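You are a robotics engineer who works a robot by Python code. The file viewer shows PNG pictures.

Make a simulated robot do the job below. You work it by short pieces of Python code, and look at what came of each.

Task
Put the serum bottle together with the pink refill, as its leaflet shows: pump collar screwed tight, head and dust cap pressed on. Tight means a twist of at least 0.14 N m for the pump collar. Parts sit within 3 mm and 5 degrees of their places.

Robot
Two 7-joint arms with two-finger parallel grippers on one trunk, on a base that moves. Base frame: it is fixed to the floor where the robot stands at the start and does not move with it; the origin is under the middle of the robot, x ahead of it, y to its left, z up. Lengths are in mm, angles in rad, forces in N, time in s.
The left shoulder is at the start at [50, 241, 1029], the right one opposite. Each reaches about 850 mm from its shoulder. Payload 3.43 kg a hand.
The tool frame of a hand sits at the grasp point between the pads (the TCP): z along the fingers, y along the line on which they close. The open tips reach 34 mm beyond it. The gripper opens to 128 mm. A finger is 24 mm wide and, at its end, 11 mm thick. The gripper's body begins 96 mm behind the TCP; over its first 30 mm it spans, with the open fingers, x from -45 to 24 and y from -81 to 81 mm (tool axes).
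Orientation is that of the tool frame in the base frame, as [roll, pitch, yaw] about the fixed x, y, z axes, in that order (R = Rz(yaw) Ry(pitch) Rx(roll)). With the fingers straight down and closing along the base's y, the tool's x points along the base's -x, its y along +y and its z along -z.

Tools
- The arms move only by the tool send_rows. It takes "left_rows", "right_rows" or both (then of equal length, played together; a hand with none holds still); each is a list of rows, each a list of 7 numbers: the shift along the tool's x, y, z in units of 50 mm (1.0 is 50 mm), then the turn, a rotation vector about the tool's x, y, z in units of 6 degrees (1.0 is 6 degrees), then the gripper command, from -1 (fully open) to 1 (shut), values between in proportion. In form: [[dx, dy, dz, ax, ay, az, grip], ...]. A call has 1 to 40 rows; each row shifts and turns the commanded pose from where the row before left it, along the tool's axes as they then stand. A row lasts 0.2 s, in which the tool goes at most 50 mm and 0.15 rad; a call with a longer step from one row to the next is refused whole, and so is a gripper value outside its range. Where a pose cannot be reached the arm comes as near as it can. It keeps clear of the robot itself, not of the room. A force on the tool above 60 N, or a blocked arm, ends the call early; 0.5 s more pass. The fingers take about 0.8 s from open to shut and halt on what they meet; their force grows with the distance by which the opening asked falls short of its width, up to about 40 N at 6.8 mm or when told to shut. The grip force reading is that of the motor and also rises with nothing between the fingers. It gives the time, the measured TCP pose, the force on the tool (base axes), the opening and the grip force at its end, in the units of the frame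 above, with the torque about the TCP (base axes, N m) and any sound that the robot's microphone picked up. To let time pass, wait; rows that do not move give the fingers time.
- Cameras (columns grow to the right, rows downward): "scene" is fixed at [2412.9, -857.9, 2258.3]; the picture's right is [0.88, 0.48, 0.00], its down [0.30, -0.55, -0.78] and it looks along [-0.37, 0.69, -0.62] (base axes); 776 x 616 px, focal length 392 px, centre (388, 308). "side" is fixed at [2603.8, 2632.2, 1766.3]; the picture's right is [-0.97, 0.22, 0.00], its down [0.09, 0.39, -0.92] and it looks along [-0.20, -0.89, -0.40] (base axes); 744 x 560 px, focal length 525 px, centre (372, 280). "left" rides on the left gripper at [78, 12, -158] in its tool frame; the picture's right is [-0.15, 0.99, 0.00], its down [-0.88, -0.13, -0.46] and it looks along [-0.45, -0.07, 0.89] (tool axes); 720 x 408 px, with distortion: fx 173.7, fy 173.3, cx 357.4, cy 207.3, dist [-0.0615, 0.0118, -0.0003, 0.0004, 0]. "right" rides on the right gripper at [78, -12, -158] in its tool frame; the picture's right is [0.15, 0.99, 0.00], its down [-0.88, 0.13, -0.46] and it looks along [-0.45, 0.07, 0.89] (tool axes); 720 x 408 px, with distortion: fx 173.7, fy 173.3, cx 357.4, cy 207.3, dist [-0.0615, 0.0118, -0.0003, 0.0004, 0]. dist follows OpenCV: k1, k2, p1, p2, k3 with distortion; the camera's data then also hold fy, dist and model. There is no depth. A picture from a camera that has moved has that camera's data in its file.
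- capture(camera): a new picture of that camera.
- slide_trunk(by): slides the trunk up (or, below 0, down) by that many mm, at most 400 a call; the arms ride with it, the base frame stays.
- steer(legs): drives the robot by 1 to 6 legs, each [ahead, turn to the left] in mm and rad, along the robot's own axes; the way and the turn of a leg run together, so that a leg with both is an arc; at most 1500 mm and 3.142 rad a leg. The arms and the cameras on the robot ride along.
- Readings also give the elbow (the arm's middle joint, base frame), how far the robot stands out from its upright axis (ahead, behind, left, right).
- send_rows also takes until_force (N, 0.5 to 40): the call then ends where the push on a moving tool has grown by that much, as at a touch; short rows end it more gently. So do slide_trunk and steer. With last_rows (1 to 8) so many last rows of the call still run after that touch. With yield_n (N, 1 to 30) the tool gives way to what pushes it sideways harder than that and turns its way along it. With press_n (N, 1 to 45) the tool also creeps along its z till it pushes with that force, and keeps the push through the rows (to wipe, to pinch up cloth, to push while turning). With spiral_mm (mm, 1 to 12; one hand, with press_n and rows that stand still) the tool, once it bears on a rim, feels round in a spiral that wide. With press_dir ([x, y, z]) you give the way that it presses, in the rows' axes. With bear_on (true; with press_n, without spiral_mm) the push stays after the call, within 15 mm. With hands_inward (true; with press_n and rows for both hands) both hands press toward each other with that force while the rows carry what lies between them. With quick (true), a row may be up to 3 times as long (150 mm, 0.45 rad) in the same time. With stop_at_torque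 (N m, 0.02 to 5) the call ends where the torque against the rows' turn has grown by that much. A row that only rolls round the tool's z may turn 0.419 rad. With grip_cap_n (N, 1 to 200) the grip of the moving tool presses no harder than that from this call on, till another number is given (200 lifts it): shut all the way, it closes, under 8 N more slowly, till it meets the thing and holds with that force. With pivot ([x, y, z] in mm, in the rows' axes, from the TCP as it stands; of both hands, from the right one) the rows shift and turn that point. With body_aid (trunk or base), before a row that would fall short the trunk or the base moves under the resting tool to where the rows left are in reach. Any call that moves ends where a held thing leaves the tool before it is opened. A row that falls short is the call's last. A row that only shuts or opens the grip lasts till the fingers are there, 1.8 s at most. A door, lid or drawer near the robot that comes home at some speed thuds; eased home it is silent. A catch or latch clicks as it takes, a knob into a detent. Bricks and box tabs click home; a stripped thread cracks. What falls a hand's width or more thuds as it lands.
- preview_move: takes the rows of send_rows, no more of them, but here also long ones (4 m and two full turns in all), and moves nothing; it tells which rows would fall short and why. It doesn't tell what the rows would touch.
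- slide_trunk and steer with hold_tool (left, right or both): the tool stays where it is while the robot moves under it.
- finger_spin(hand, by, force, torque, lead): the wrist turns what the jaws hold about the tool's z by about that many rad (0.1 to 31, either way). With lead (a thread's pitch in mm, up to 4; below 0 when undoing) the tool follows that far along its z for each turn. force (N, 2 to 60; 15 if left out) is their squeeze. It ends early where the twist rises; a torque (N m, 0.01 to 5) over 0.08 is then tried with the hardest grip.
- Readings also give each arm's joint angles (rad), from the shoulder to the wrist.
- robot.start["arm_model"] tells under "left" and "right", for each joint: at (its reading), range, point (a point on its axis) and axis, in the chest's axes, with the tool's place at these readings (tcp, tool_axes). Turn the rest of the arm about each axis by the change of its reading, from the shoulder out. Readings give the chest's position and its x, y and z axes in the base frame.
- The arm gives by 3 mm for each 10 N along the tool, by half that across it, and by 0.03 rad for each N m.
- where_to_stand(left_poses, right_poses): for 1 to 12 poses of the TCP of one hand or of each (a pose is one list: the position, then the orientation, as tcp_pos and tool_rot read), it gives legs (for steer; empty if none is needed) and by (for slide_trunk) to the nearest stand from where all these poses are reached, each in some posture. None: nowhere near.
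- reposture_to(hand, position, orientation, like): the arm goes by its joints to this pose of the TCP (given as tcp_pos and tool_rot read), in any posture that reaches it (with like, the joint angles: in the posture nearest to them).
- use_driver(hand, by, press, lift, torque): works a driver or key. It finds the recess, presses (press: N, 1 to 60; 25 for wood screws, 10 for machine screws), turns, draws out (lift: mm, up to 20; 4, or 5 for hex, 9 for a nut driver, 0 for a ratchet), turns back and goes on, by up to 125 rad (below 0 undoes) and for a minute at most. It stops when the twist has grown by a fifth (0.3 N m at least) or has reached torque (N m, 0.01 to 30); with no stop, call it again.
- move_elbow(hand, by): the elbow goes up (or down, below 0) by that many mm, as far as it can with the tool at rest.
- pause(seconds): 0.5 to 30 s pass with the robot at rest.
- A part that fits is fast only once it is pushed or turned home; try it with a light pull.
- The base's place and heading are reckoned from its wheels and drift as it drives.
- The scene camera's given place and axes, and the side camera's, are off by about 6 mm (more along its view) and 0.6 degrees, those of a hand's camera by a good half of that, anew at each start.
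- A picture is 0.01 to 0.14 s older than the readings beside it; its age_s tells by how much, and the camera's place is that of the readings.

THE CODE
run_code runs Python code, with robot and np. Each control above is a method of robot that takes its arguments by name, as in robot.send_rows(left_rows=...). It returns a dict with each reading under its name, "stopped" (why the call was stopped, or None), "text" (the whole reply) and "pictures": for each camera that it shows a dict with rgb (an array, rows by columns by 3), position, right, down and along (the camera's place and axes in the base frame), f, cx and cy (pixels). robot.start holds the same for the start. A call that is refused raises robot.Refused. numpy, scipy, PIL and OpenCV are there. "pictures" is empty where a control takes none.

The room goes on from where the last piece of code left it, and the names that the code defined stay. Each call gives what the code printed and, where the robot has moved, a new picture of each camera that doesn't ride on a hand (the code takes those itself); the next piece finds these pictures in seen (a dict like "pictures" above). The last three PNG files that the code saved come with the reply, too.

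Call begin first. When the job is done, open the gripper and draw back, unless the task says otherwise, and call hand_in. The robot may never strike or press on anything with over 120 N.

Request:
begin()

```text
The code runs in /workdir/runs/start0.
clock: 0.0
left_tcp_pos: [339.0, 156.4, 1152.5]
left_tool_rot: [-3.139, -0.001, -3.141]
left_force: [-0.2, -0.5, 0.1]
left_torque: [0.0, 0.02, -0.01]
left_opening: 128.1
left_grip_force: 0.1
left_joint angles: [2.506, 0.565, -1.63, 1.527, 2.389, -2.011, 1.129]
left_elbow: [212.2, 389.9, 1248.0]
right_tcp_pos: [332.6, -169.1, 1164.8]
right_tool_rot: [-3.141, 0.0, -3.141]
right_force: [-0.2, -0.4, 0.3]
right_torque: [-0.01, -0.02, -0.03]
right_opening: 128.2
right_grip_force: 0.1
right_joint angles: [2.601, 0.583, -1.73, 1.511, -0.7, 2.011, -2.077]
right_elbow: [190.4, -394.1, 1258.0]
trunk travel left (down, up): [-200.0, 201.0]
robot x, y, heading: [1.7, -2.0, -0.002]
stands out: [384.0, 280.0, 454.0, 462.0]
chest position: [0.7, 0.8, 1028.6]
chest axes: [[1.0, 0.0, 0.0], [0.0, 1.0, 0.0], [0.0, 0.0, 1.0]]
at 0 s; pictures: scene, side
```

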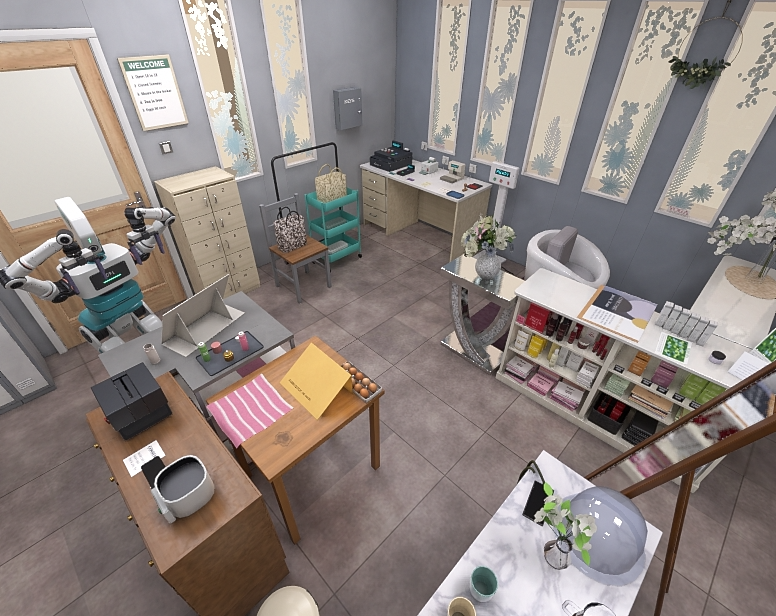

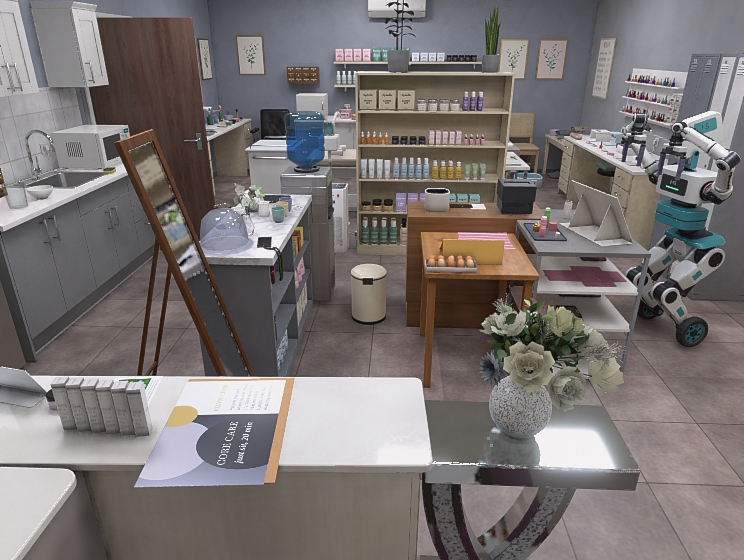

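```python
from PIL import Image
import cv2, time
print(robot.start.keys())
print(robot.start['arm_model'])
def save(p,name,crop=None,s=2):
    im=Image.fromarray(np.asarray(p['rgb']).astype(np.uint8))
    if crop: im=im.crop(crop)
    im=im.resize((int(im.width*s),int(im.height*s)),Image.LANCZOS)
    im.save(name)
rl=robot.capture(camera='left'); rr=robot.capture(camera='right')
print(rl['text'])
print({k:v for k,v in rl['pictures']['left'].items() if k!='rgb'})
save(rl['pictures']['left'],'l.png');save(rr['pictures']['right'],'r.png')
save(robot.start['pictures']['scene'],'s.png',(90,260,330,420),5)
```

```text
dict_keys(['stopped', 'text', 'clock', 'left_tcp_pos', 'left_tool_rot', 'left_force', 'left_torque', 'left_opening', 'left_grip_force', 'left_joint angles', 'left_elbow', 'right_tcp_pos', 'right_tool_rot', 'right_force', 'right_torque', 'right_opening', 'right_grip_force', 'right_joint angles', 'right_elbow', 'trunk travel left (down, up)', 'robot x, y, heading', 'stands out', 'chest position', 'chest axes', 'pictures', 'arm_model'])
{'left': {'at': [2.50612, 0.56566, -1.62961, 1.52664, 2.39023, -2.0101, 1.12958], 'range': [[-1.15192, 2.96706], [-0.40143, 2.56563], [-2.56563, 2.56563], [0.03491, 2.51327], [-2.86234, 2.86234], [-2.00713, 2.00713], [-3.00197, 3.00197]], 'point': [[50.0, 176.8, 0.0], [50.0, 241.2, 0.0], [96.6, 291.0, 63.2], [212.6, 390.5, 218.5], [259.4, 323.4, 272.6], [338.3, 156.4, 359.4], [338.3, 156.4, 304.4]], 'axis': [[0.0, -1.0, 0.0], [-0.8048, 0.0, 0.5935], [-0.5011, -0.536, -0.6794], [0.7847, 0.0496, -0.6179], [-0.3867, 0.8183, -0.4254], [-0.9041, -0.4272, 0.0], [0.0, 0.0001, 1.0]], 'slides': [False, False, False, False, False, False, False], 'tcp': [338.3, 156.4, 123.4], 'tool_axes': [[-1.0, -0.0001, 0.0], [-0.0001, 1.0, -0.0001], [0.0, -0.0001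, -1.0]]}, 'right': {'at': [2.60072, 0.58294, -1.73014, 1.51233, -0.69935, 2.00992, -2.07764], 'range': [[-1.15192, 2.96706], [-0.40143, 2.56563], [-2.56563, 2.56563], [0.03491, 2.51327], [-2.86234, 2.86234], [-2.00713, 2.00713], [-3.00197, 3.00197]], 'point': [[50.0, -176.7, 0.0], [50.0, -241.1, 0.0], [90.0, -292.3, 66.6], [191.6, -395.3, 229.5], [241.9, -331.4, 284.2], [331.7, -170.1, 371.0], [331.7, -170.0, 316.0]], 'axis': [[0.0, -1.0, 0.0], [0.8573, 0.0, -0.5148], [0.4298, -0.5505, 0.7157], [-0.8015, 0.1324, 0.5832], [0.4402, 0.7907, 0.4255], [-0.8739, 0.4861, 0.0009], [-0.0006, 0.0008, -1.0]], 'slides': [False, False, False, False, False, False, False], 'tcp': [331.6, -169.9, 135.0], 'tool_axes': [[-1.0, 0.0007, 0.0006], [0.0007, 1.0, 0.0008], [-0.0006, 0.0008, -1.0]]}}
taken
{'position': array([ 261.1,  169.6, 1311.7]), 'right': array([ 1.456e-01,  9.893e-01, -3.000e-04]), 'down': array([ 0.8801, -0.1293,  0.4568]), 'along': array([ 0.4518, -0.0668, -0.8896]), 'f': 173.7, 'cx': 357.4, 'cy': 207.3, 'fy': 173.3, 'dist': array([-0.0615,  0.0118, -0.0003,  0.0004,  0.    ]), 'model': 'radial', 'age_s': 0.097}
at 0 s; pictures: l.png, r.png, s.png
```

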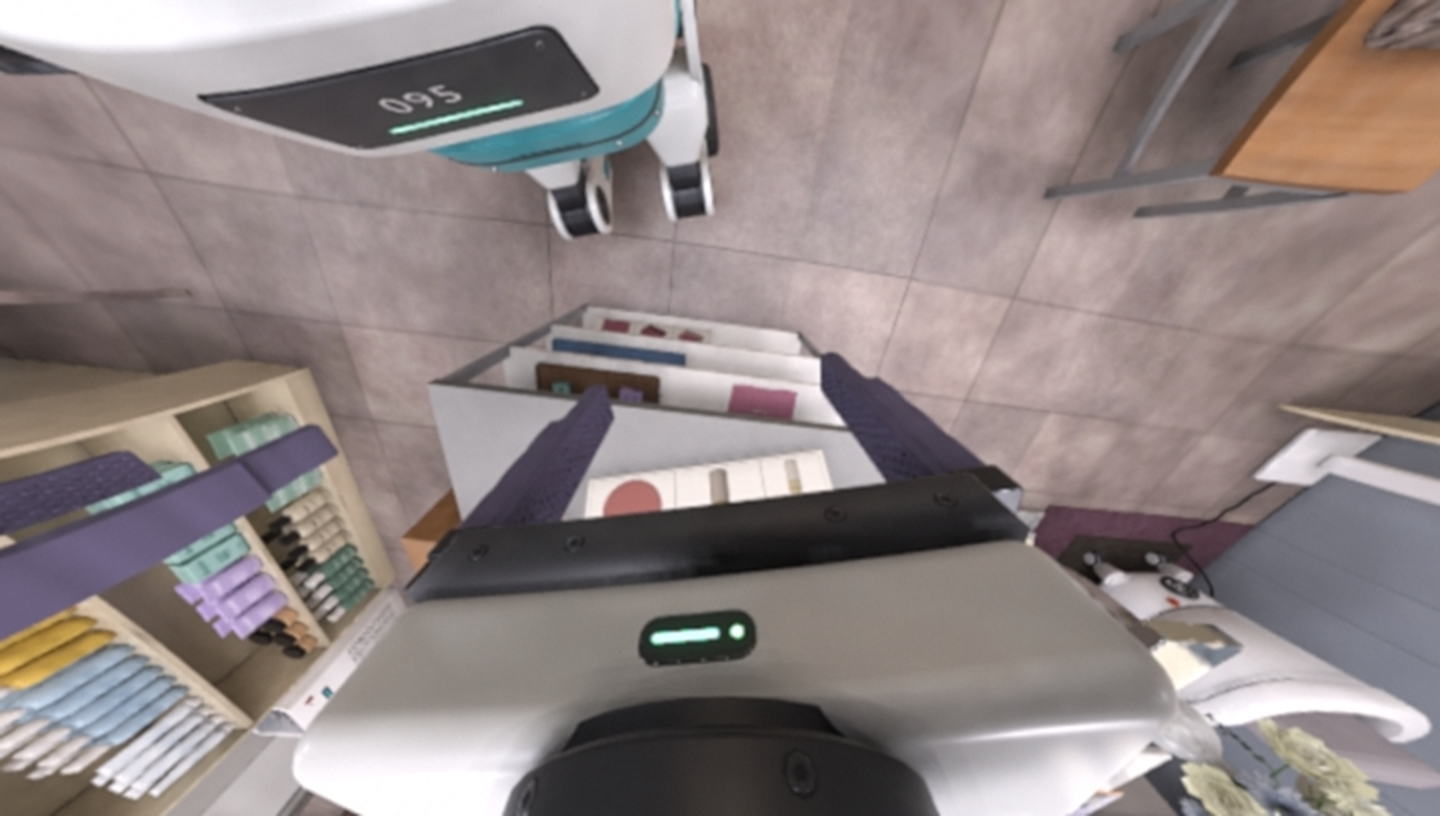

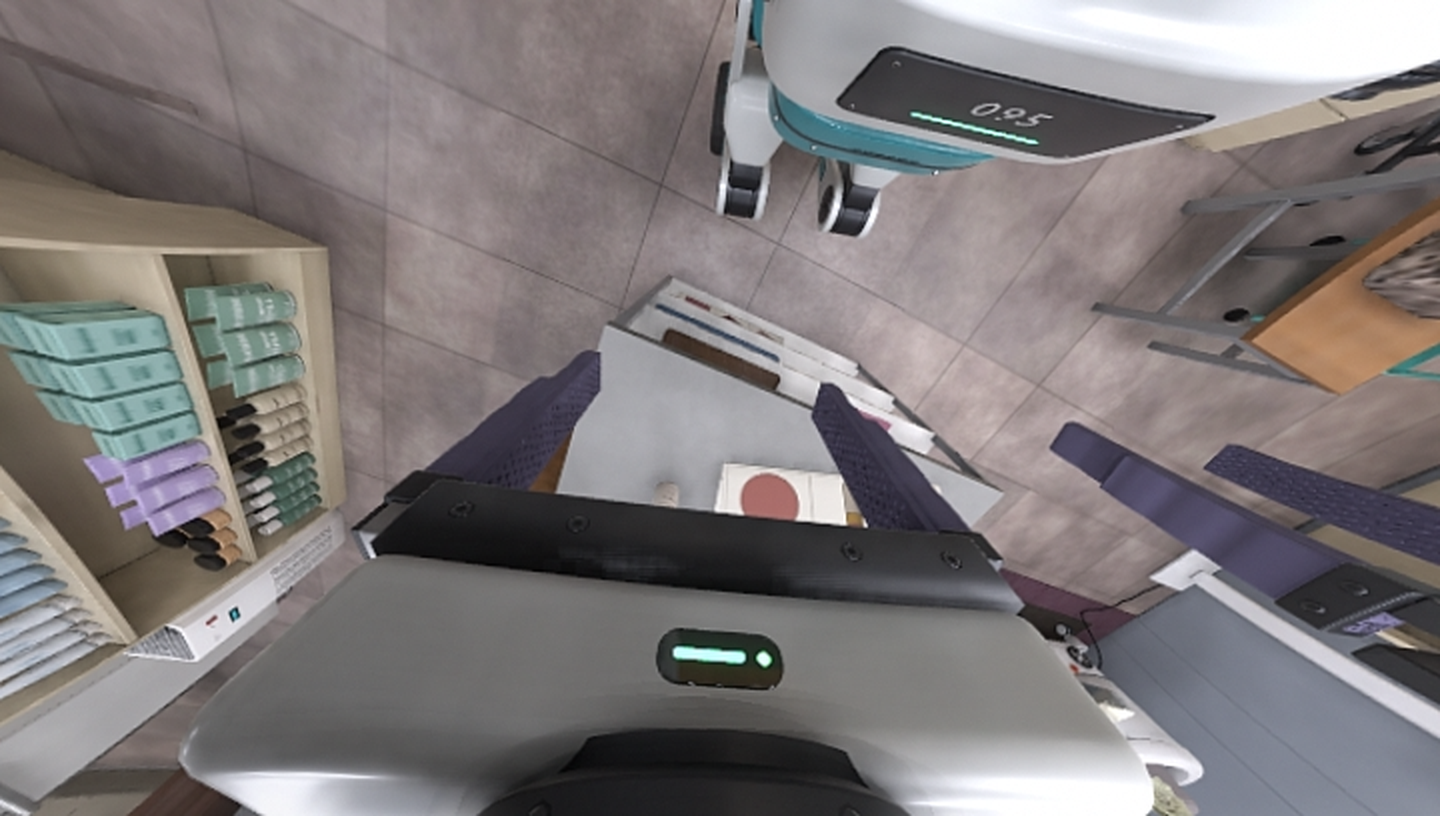

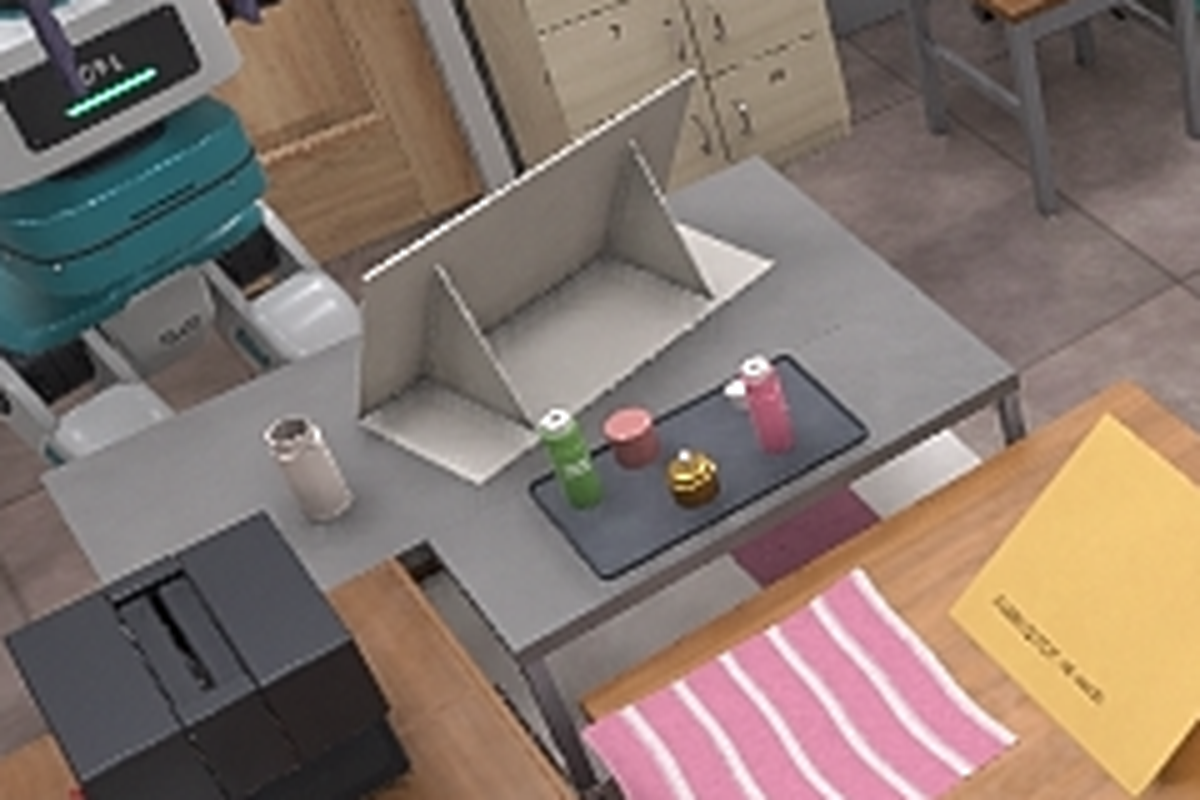

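```python
from scipy.spatial.transform import Rotation as Rot
np.set_printoptions(precision=3,suppress=True,linewidth=150)
def ray(p,u,v):
    if 'dist' in p and p['dist'] is not None:
        K=np.array([[p['f'],0,p['cx']],[0,p.get('fy',p['f']),p['cy']],[0,0,1.]])
        xy=cv2.undistortPointsIter(np.array([[[u,v]]],float),K,np.array(p['dist'],float),None,None,(3,100,1e-9))[0,0]
    else: xy=((u-p['cx'])/p['f'],(v-p['cy'])/p['f'])
    d=np.array(p['along'])+xy[0]*np.array(p['right'])+xy[1]*np.array(p['down'])
    return np.array(p['position'],float),d/np.linalg.norm(d)
def onz(p,u,v,z):
    o,d=ray(p,u,v); return o+d*(z-o[2])/d[2]
def proj(p,X):
    X=np.atleast_2d(X).astype(float)-np.array(p['position'])
    x=X@np.array(p['right']);y=X@np.array(p['down']);z=X@np.array(p['along'])
    x=x/z;y=y/z
    if 'dist' in p and p['dist'] is not None:
        k1,k2,p1,p2,k3=p['dist'];r2=x*x+y*y;f=1+k1*r2+k2*r2*r2+k3*r2**3
        x,y=x*f+2*p1*x*y+p2*(r2+2*x*x),y*f+p1*(r2+2*y*y)+2*p2*x*y
    return np.stack([p['f']*x+p['cx'],p.get('fy',p['f'])*y+p['cy']],-1)
def tri(obs):
    A=np.zeros((3,3));b=np.zeros(3);rs=[]
    for p,u,v in obs:
        o,d=ray(p,u,v);M=np.eye(3)-np.outer(d,d);A+=M;b+=M@o;rs.append((o,M))
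    X=np.linalg.solve(A,b)
    return X,[round(float(np.linalg.norm(M@(X-o))),1) for o,M in rs]
S0=robot.start['pictures']['scene'];D0=robot.start['pictures']['side']
save(D0,'d.png',(500,165,660,285),8)
L0=rl['pictures']['left'];R0=rr['pictures']['right']
print(tri([(L0,215.5,191.5),(R0,303,162)]))
print(tri([(L0,215.5,191.5),(R0,303,162),(S0,90+43/5,260+478/5)]))
```

```text
(array([ 394.504, -327.482,  793.81 ]), [2.4, 2.4])
(array([ 395.245, -315.821,  800.793]), [4.1, 10.7, 14.2])
at 0 s; pictures: d.png
```

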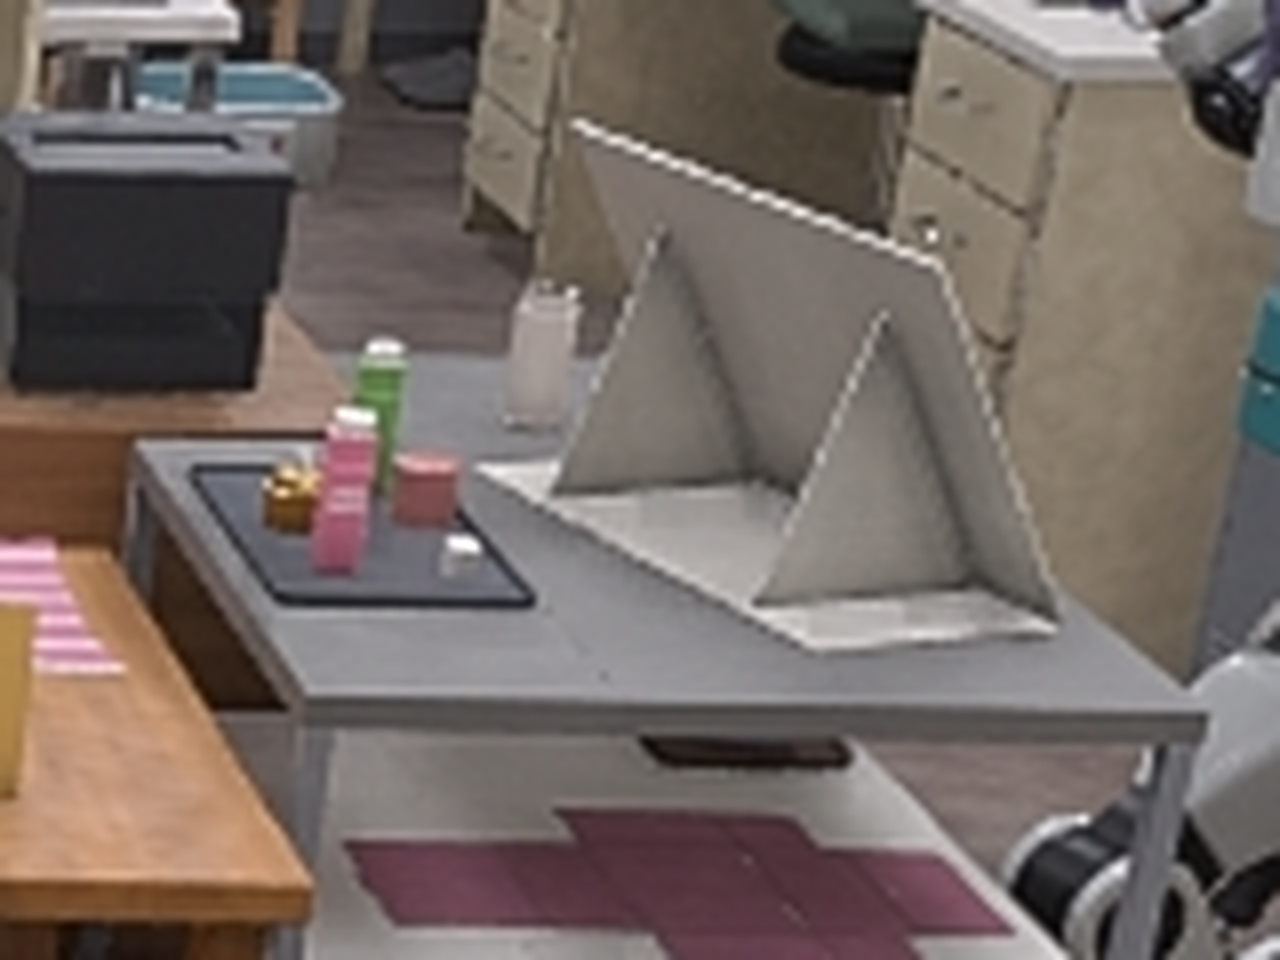

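```python
def s_(u,v): return (S0,90+u/5-.5,260+v/5-.5)
def d_(u,v): return (D0,500+u/8-.5,165+v/8-.5)
P={'leaf top R':[s_(364,277),d_(575,122)],'leaf top L':[s_(695,72),d_(940,265)],
'leaf base backR':[s_(480,483),d_(478,468)],'leaf base backL':[s_(774,263),d_(815,650)],
'green top':[s_(555,417),d_(383,345)],'pink top':[s_(756,367),d_(354,413)],'cap top':[s_(630,425),d_(427,460)],
'collar top':[s_(686,455),d_(295,465)],'head':[s_(738,387),d_(461,542)],'bottle top':[s_(291,432),d_(545,292)],'bottle bot':[s_(328,505),d_(537,420)],
'table farL':[s_(1018,377),d_(300,697)],'table nearL':[s_(757,155),d_(1205,714)],'table farR':[s_(525,657),d_(135,440)],
'tray farL':[s_(870,432),d_(278,600)],'tray nearL':[s_(785,353),d_(535,602)],'tray farR':[s_(605,578),d_(190,467)],
'blackbox':[s_(268,513),d_(292,175)]}
for k,v in P.items(): print(k,*tri(v))
```

```text
leaf top R [ 775.905  -97.584 1066.977] [1.3, 1.3]
leaf top L [ 775.058  318.395 1063.129] [2.4, 2.4]
leaf base backR [813.765 -96.283 804.966] [1.8, 1.8]
leaf base backL [813.748 318.883 803.646] [0.2, 0.2]
green top [930.762 -59.18  919.363] [2.6, 2.6]
pink top [1043.659   93.783  917.075] [1.2, 1.2]
cap top [928.525  11.94  850.818] [0.1, 0.1]
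collar top [1024.207    1.994  854.683] [5.3, 5.3]
head [962.411 122.617 827.851] [1.1, 1.1]
bottle top [ 713.007 -193.913  911.79 ] [4.0, 4.0]
bottle bot [ 705.399 -192.344  806.992] [1.6, 1.6]
table farL [1185.955  306.054  795.373] [1.8, 1.8]
table nearL [633.76  472.5   800.181] [0.6, 0.6]
table farR [1031.318 -229.233  799.607] [1.5, 1.5]
tray farL [1116.521  151.928  806.752] [1.2, 1.2]
tray nearL [949.097 200.704 809.32 ] [1.7, 1.7]
tray farR [1035.191 -130.14   810.794] [1.8, 1.8]
blackbox [ 877.494 -306.103  984.626] [2.3, 2.3]
at 0 s; pictures: none, as the robot has not moved
```

```python
ST={'r':robot.start}
G={'left':-1.0,'right':-1.0}
def upd(r):
    if 'left_tcp_pos' in r: ST['r']=r
    return r
def pose(h):
    r=ST['r'];return np.array(r[h+'_tcp_pos'],float),Rot.from_euler('xyz',r[h+'_tool_rot']).as_matrix()
def mkR(z,x):
    z=np.array(z,float);z/=np.linalg.norm(z);x=np.array(x,float);x=x-z*(x@z);x/=np.linalg.norm(x)
    return np.stack([x,np.cross(z,x),z],1)
def eul(R): return Rot.from_matrix(R).as_euler('xyz').tolist()
def nrows(p0,R0,p1,R1,step=30,astep=0.12):
    a=np.linalg.norm(Rot.from_matrix(R0.T@R1).as_rotvec())
    return max(1,int(np.ceil(max(np.linalg.norm(p1-p0)/step,a/astep))))
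def mkrows(p0,R0,p1,R1,g,n):
    rv=Rot.from_matrix(R0.T@R1).as_rotvec()/n;dp=(np.array(p1,float)-p0)/n;R=R0.copy();rows=[]
    for i in range(n):
        rows.append(list(R.T@dp/50)+list(rv/np.radians(6))+[g]);R=R@Rot.from_rotvec(rv).as_matrix()
    return [[float(x) for x in r] for r in rows]
def brief(r,hs=('left','right')):
    for h in hs:
        print(h,'pos',np.round(r[h+'_tcp_pos'],1),'rot',np.round(r[h+'_tool_rot'],3),'F',r[h+'_force'],'T',r[h+'_torque'],'open',r[h+'_opening'],'gf',r[h+'_grip_force'])
    ex={k:v for k,v in r.items() if not k.startswith(('left_','right_')) and k not in('text','pictures','chest axes','stands out','trunk travel left (down, up)','chest position','robot x, y, heading')}
    print('  ',ex, r['text'].splitlines()[0][:200] if r['stopped'] else '')
def goto(h,p1,R1=None,step=30,astep=0.12,prev=False,quiet=False,**kw):
    p0,R0=pose(h)
    if R1 is None: R1=R0
    p1=np.array(p1,float)
    n=nrows(p0,R0,p1,R1,step,astep)
    rows=mkrows(p0,R0,p1,R1,G[h],n)
    if prev:
        print(robot.preview_move(**{h+'_rows':rows[:40]})['text']);return
    for i in range(0,n,40):
        r=upd(robot.send_rows(**{h+'_rows':rows[i:i+40]},**kw))
        if r['stopped']: break
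    if not quiet or r['stopped']: brief(r,(h,))
    return r
def cap(h):
    r=robot.capture(camera=h);return r['pictures'][h]
Rv=mkR([0.9,0,-0.43],[-1,0,0])
goto('left',[600,98,1075],Rv,prev=True)
```

```text
every row is in reach
at 0 s; pictures: scene, side
```

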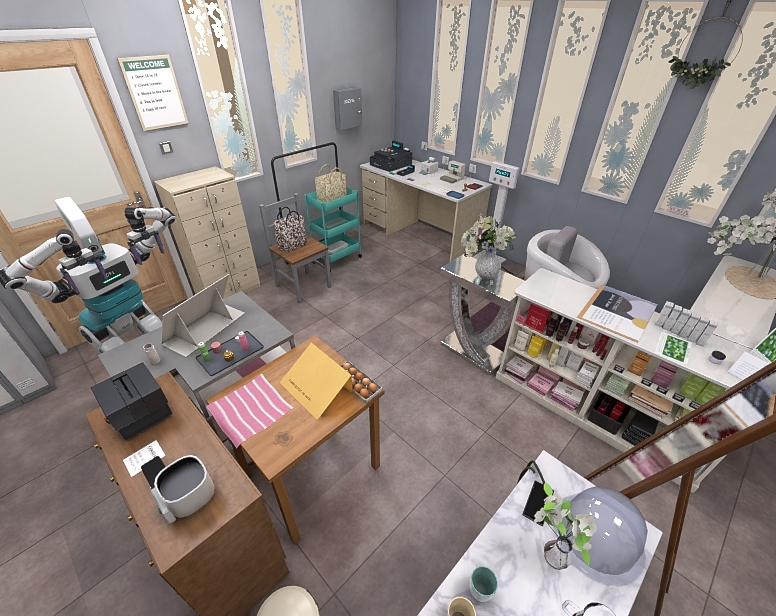

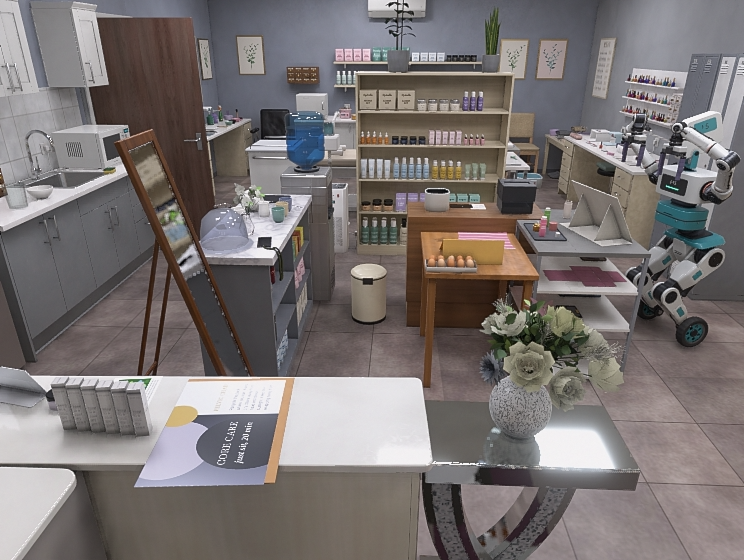

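```python
goto('left',[600,98,1075],Rv)
L1=cap('left')
Image.fromarray(L1['rgb']).rotate(180).resize((1440,816),Image.LANCZOS).save('l.png')
print(ST['r']['text'])
```

```text
left pos [ 598.2   97.9 1075.1] rot [3.133 1.129 3.124] F [-0.9, 0.4, 0.2] T [0.0, 0.01, 0.01] open 128.1 gf 0.1
   {'stopped': None, 'clock': 2.7, "left joints allow a turn about the tool's z of": [4.887, -2.793]} 
clock: 2.7
left_tcp_pos: [598.2, 97.9, 1075.1]
left_tool_rot: [3.133, 1.129, 3.124]
left_force: [-0.9, 0.4, 0.2]
left_torque: [0.0, 0.01, 0.01]
left_opening: 128.1
left_grip_force: 0.1
left_joint angles: [2.286, 0.501, -1.923, 1.873, 1.025, -1.189, 1.539]
left_elbow: [267.9, 372.3, 1207.3]
right_tcp_pos: [332.6, -168.9, 1164.9]
right_tool_rot: [-3.141, 0.0, -3.141]
right_force: [0.2, -0.3, -0.5]
right_torque: [-0.03, -0.04, -0.01]
right_opening: 128.2
right_grip_force: 0.0
right_joint angles: [2.602, 0.581, -1.73, 1.508, -0.698, 2.012, -2.079]
right_elbow: [189.8, -394.1, 1256.7]
left joints allow a turn about the tool's z of: [4.887, -2.793]
trunk travel left (down, up): [-200.0, 201.0]
robot x, y, heading: [1.7, -2.0, -0.002]
stands out: [635.0, 280.0, 439.0, 462.0]
chest position: [1.0, 0.2, 1027.0]
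chest axes: [[1.0, 0.0, -0.0001], [0.0, 1.0, -0.0002], [0.0001, 0.0002, 1.0]]
at 3 s; pictures: scene, side, l.png
```

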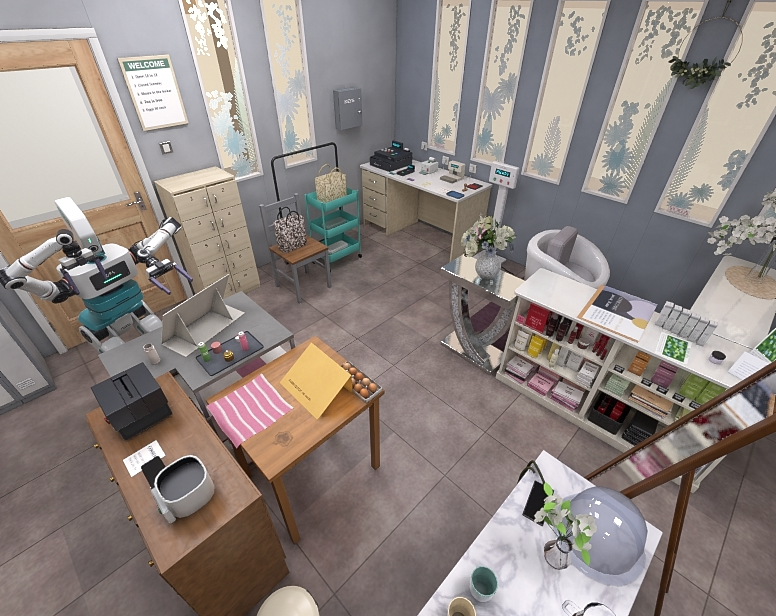

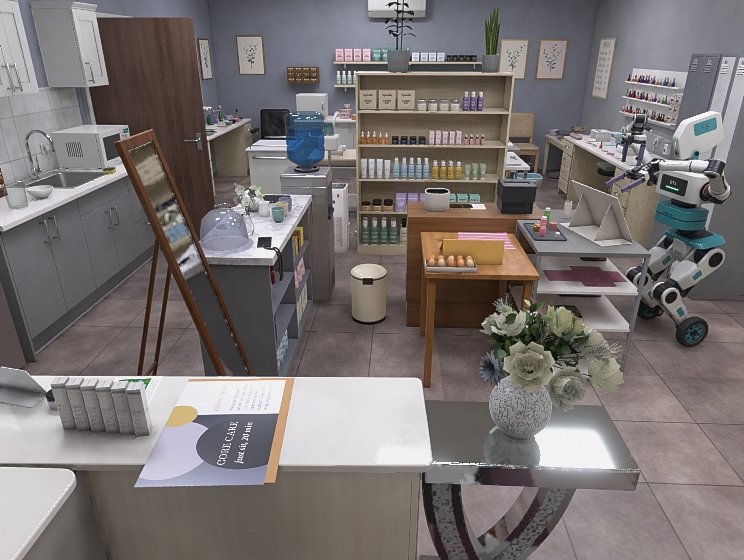

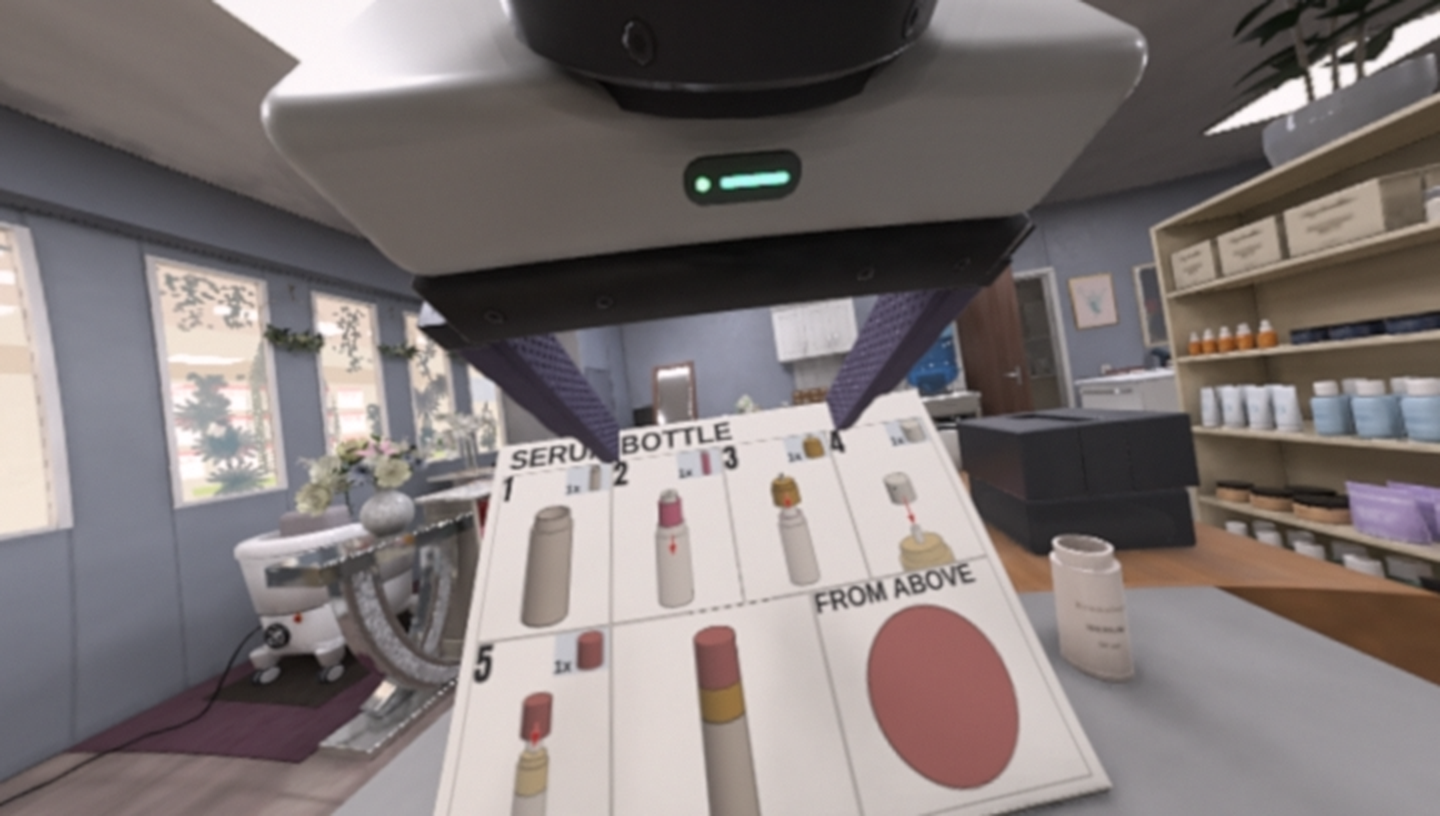

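```python
Rdown=mkR([0,0,-1],[-1,0,0])
goto('left',[450,330,1130],Rv)
goto('right',[520,0,1120],Rv)
goto('right',[665,60,1070],Rv)
R1=cap('right')
def rect(p,c00,c10,c01,W,H):
    u,v=np.meshgrid(np.linspace(0,1,W),np.linspace(0,1,H))
    X=np.array(c00)+u[...,None]*(np.array(c10)-np.array(c00))+v[...,None]*(np.array(c01)-np.array(c00))
    uv=proj(p,X.reshape(-1,3)).reshape(H,W,2).astype(np.float32)
    return Image.fromarray(cv2.remap(np.asarray(p['rgb']),uv[...,0],uv[...,1],cv2.INTER_LANCZOS4))
rect(R1,[780,330,1080],[780,-110,1080],[645,330,790],1320,960).save('r.png')
Image.fromarray(R1['rgb']).rotate(180).resize((1440,816),Image.LANCZOS).save('r2.png')
```

```text
left pos [ 448.5  328.3 1129.7] rot [-3.136  1.123 -3.129] F [-0.1, -0.5, 1.1] T [0.01, -0.01, 0.03] open 128.1 gf 0.0
   {'stopped': None, 'clock': 5.2, "left joints allow a turn about the tool's z of": [3.84, -2.094]} 
right pos [ 519.4   -2.3 1118.9] rot [-3.133  1.131 -3.132] F [-0.1, 0.0, -0.6] T [0.03, -0.05, 0.0] open 128.2 gf 0.1
   {'stopped': None, 'clock': 7.7, "right joints allow a turn about the tool's z of": [4.887, -1.571]} 
right pos [ 665.5   60.3 1070.3] rot [-3.132  1.12  -3.136] F [-0.6, 0.0, -0.5] T [0.03, -0.02, -0.01] open 128.2 gf 0.1
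   {'stopped': None, 'clock': 9.3, "right joints allow a turn about the tool's z of": [5.061, -1.396]}
at 9 s; pictures: scene, side, r.png, r2.png
```

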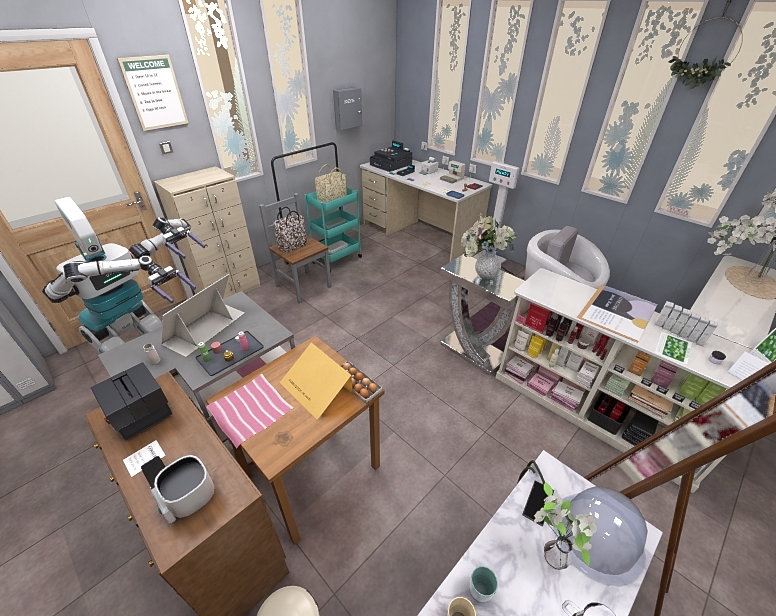

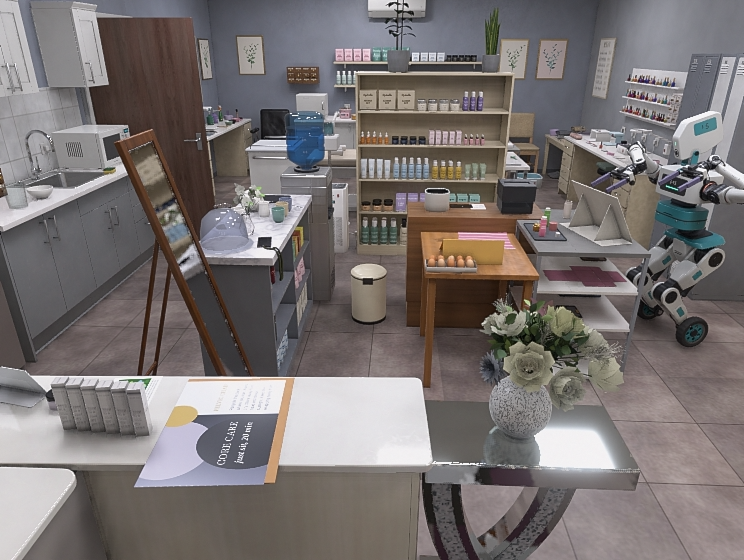

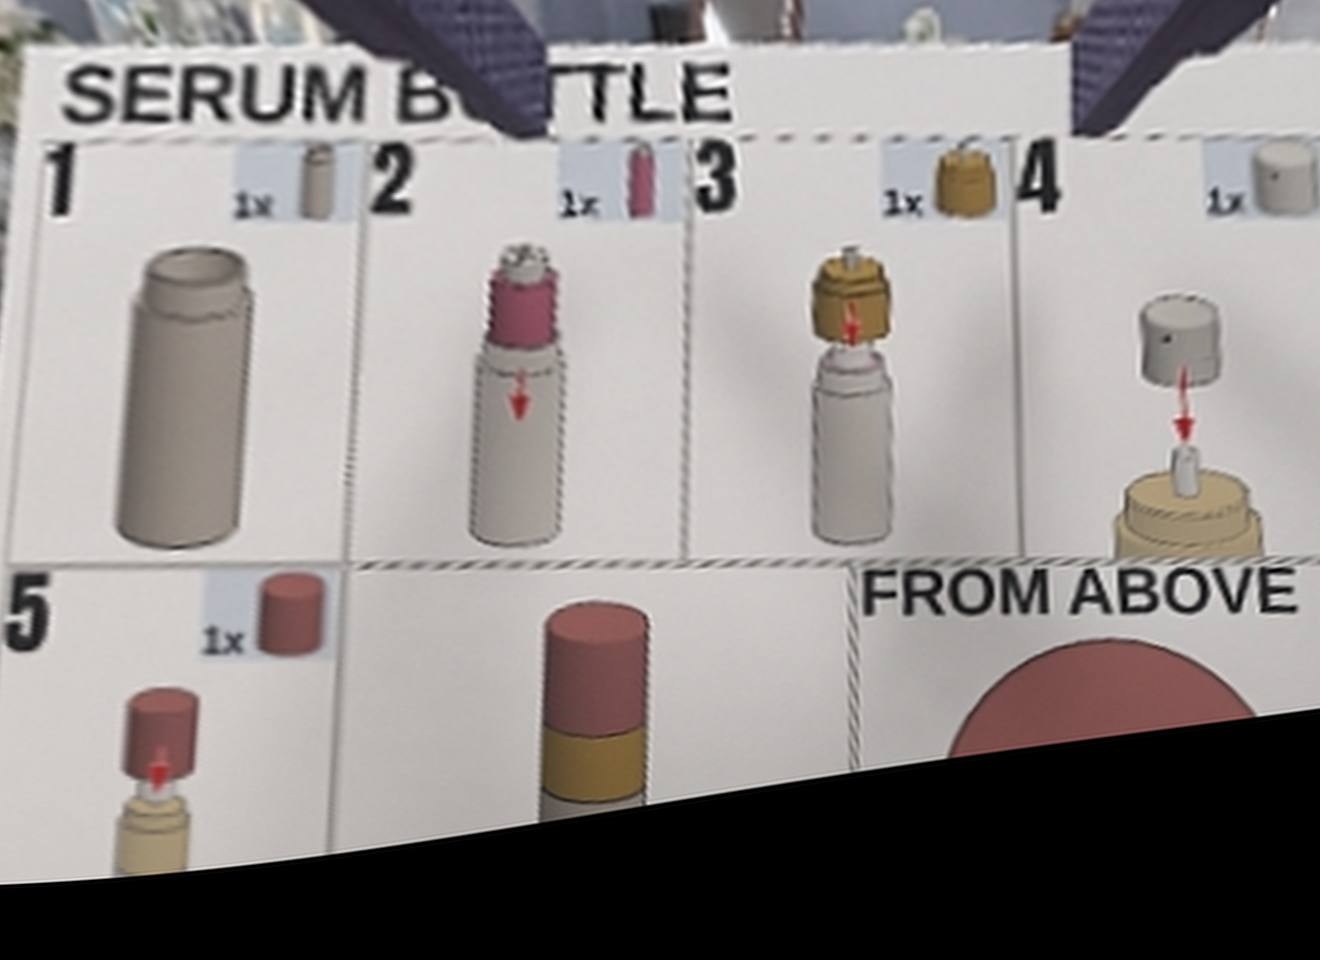

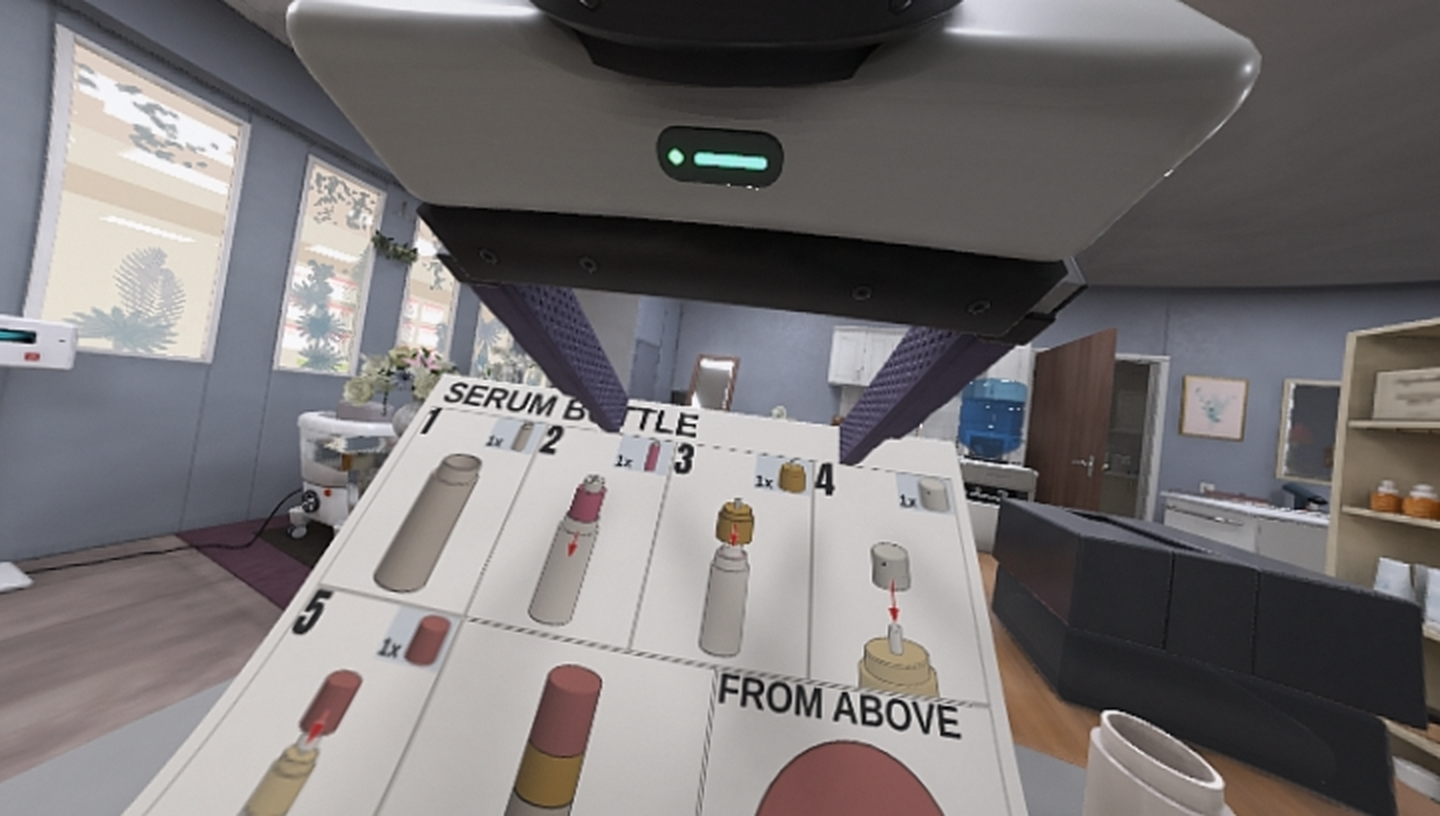

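```python
goto('right',[520,-200,1080],Rv)
R2=cap('right')
Image.fromarray(R2['rgb']).rotate(180).resize((1440,816),Image.LANCZOS).save('r2.png')
for n,(u,v,z) in {'chair leg FR':(299,301,0),'chair leg FL':(329,285,0),'chair leg back':(275,283,0),'wood corner near-left':(320,336,730),'wood corner far-left':(384,390,730),'wood leg':(376,467,0),'console base':(440,338,0),'console base2':(488,374,0),'console top':(441,268,780),'locker':(259,285,0),'locker2':(228,296,0)}.items(): print(n,onz(S0,u,v,z))
print(tri([(S0,320,336),(D0,538.5,275)]),tri([(S0,384,390),(D0,424,274)]))
# wheels
print('wheel fronts',onz(L0,290,119,100),onz(L0,345,108,100),onz(R0,371,109,100),onz(R0,425,118,100))
print(tri([(L0,290,119),(R0,371,109)]),tri([(L0,345,108),(R0,425,118)]))
hd=-1.86
def Rd(yaw): return mkR([0,0,-1],[np.cos(yaw),np.sin(yaw),0])
for nm,p in {'pink':[1043,94,910],'collar':[1024,2,835],'cap':[928,12,840],'head':[962,122,835]}.items():
    r=robot.where_to_stand(left_poses=[p+eul(Rd(hd+np.pi))]);print(nm,r['text'][:300])
```

```text
right pos [ 518.9 -198.5 1078.1] rot [3.129 1.125 3.135] F [0.3, 0.1, 0.2] T [-0.01, 0.0, 0.0] open 128.2 gf 0.0
   {'stopped': None, 'clock': 11.8, "right joints allow a turn about the tool's z of": [4.887, -1.571]} 
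chair leg FR [ 265.668 1339.79     0.   ]
chair leg FL [ 363.333 1692.45     0.   ]
chair leg back [-136.207 1462.43     0.   ]
wood corner near-left [1275.817  423.002  730.   ]
wood corner far-left [1791.019  251.341  730.   ]
wood leg [1740.939  230.865    0.   ]
console base [1640.611 1496.941    0.   ]
console base2 [2118.834 1295.892    0.   ]
console top [1638.719 1352.162  780.   ]
locker [-253.582 1359.171    0.   ]
locker2 [-387.203 1077.353    0.   ]
(array([1251.538,  441.89 ,  717.73 ]), [12.3, 12.3]) (array([1785.873,  264.649,  710.011]), [2.8, 2.8])
wheel fronts [ 190.612 -252.474  100.   ] [184.499 103.154 100.   ] [ 179.74  -105.704  100.   ] [176.17  243.956 100.   ]
(array([ 206.499, -127.62 ,  458.822]), [5.0, 5.0]) (array([202.531, 122.333, 450.071]), [4.1, 4.1])
pink legs: [[0.0, 0.606], [1185.9, 0.0], [0.0, -2.176]]
by: 100.0
collar legs: None
by: None
cap legs: [[0.0, 0.785], [318.2, 0.0], [0.0, -2.356]]
by: 0.0
head legs: [[0.0, 0.785], [318.2, 0.0], [0.0, -2.356]]
by: 0.0
at 12 s; pictures: scene, side, r2.png
```

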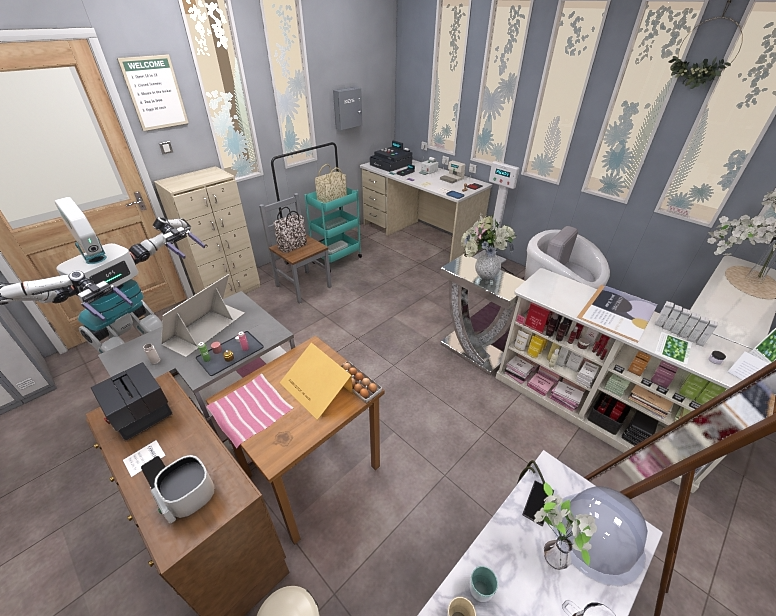

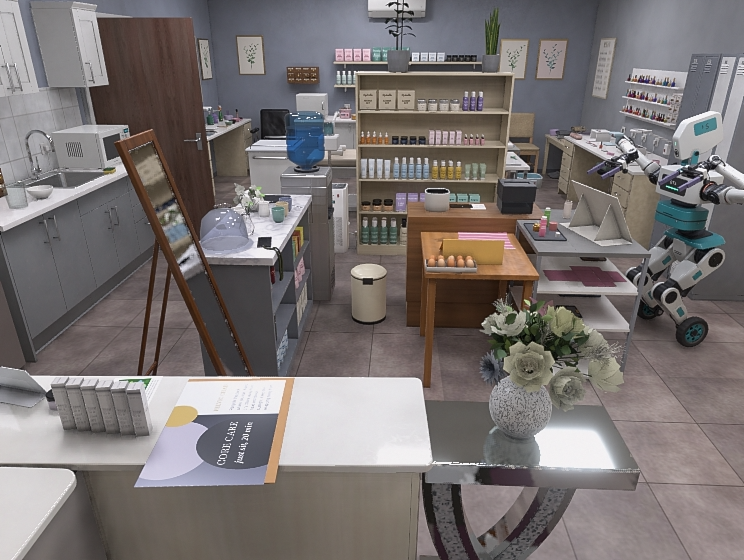

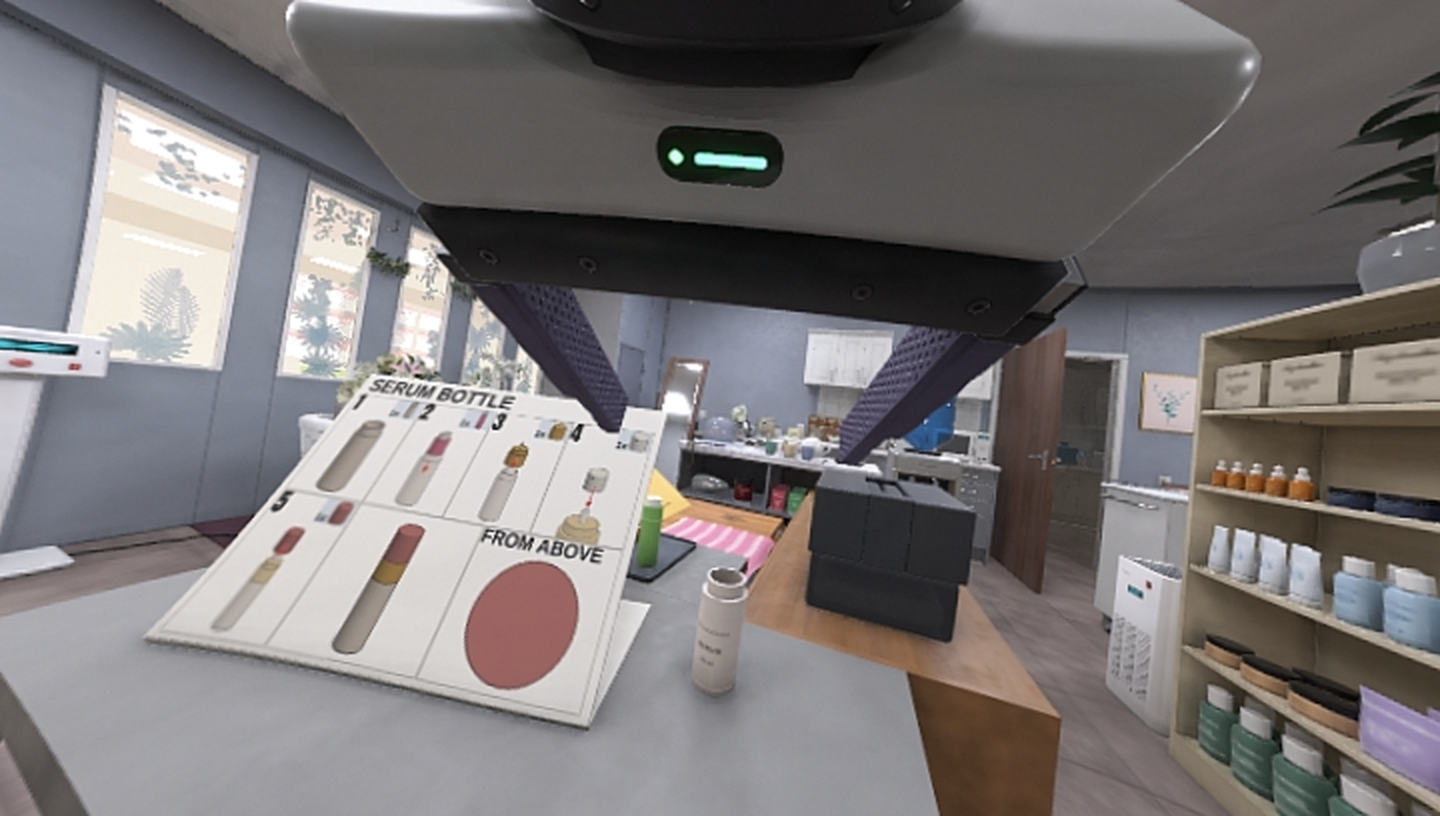

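```python
def roll(h,a,step=0.25,**kw):
    n=int(np.ceil(abs(a)/step));rows=[[0,0,0,0,0,a/n/np.radians(6),G[h]]]*n
    r=upd(robot.send_rows(**{h+'_rows':rows},**kw));brief(r,(h,));return r
def Rs(yaw,pitch): # side grasp, camera up
    return mkR([np.cos(yaw)*np.cos(pitch),np.sin(yaw)*np.cos(pitch),-np.sin(pitch)],[0,0,1])
roll('right',np.pi)
print(ST['r']['right_joint angles'],ST['r']['right_elbow'])
goto('right',[600,-225,930],Rs(0.15,0.45),prev=True)
```

```text
right pos [ 519.4 -198.9 1077.9] rot [-3.11  -1.124 -0.028] F [0.9, 0.8, 0.4] T [-0.02, 0.03, 0.01] open 128.2 gf 0.1
   {'stopped': None, 'clock': 14.9, "right joints allow a turn about the tool's z of": [1.745, -4.712]} 
[2.175, 0.955, -1.651, 2.248, -2.129, 1.375, 1.372] [213.1, -483.8, 1140.0]
every row is in reach
at 15 s; pictures: scene, side
```

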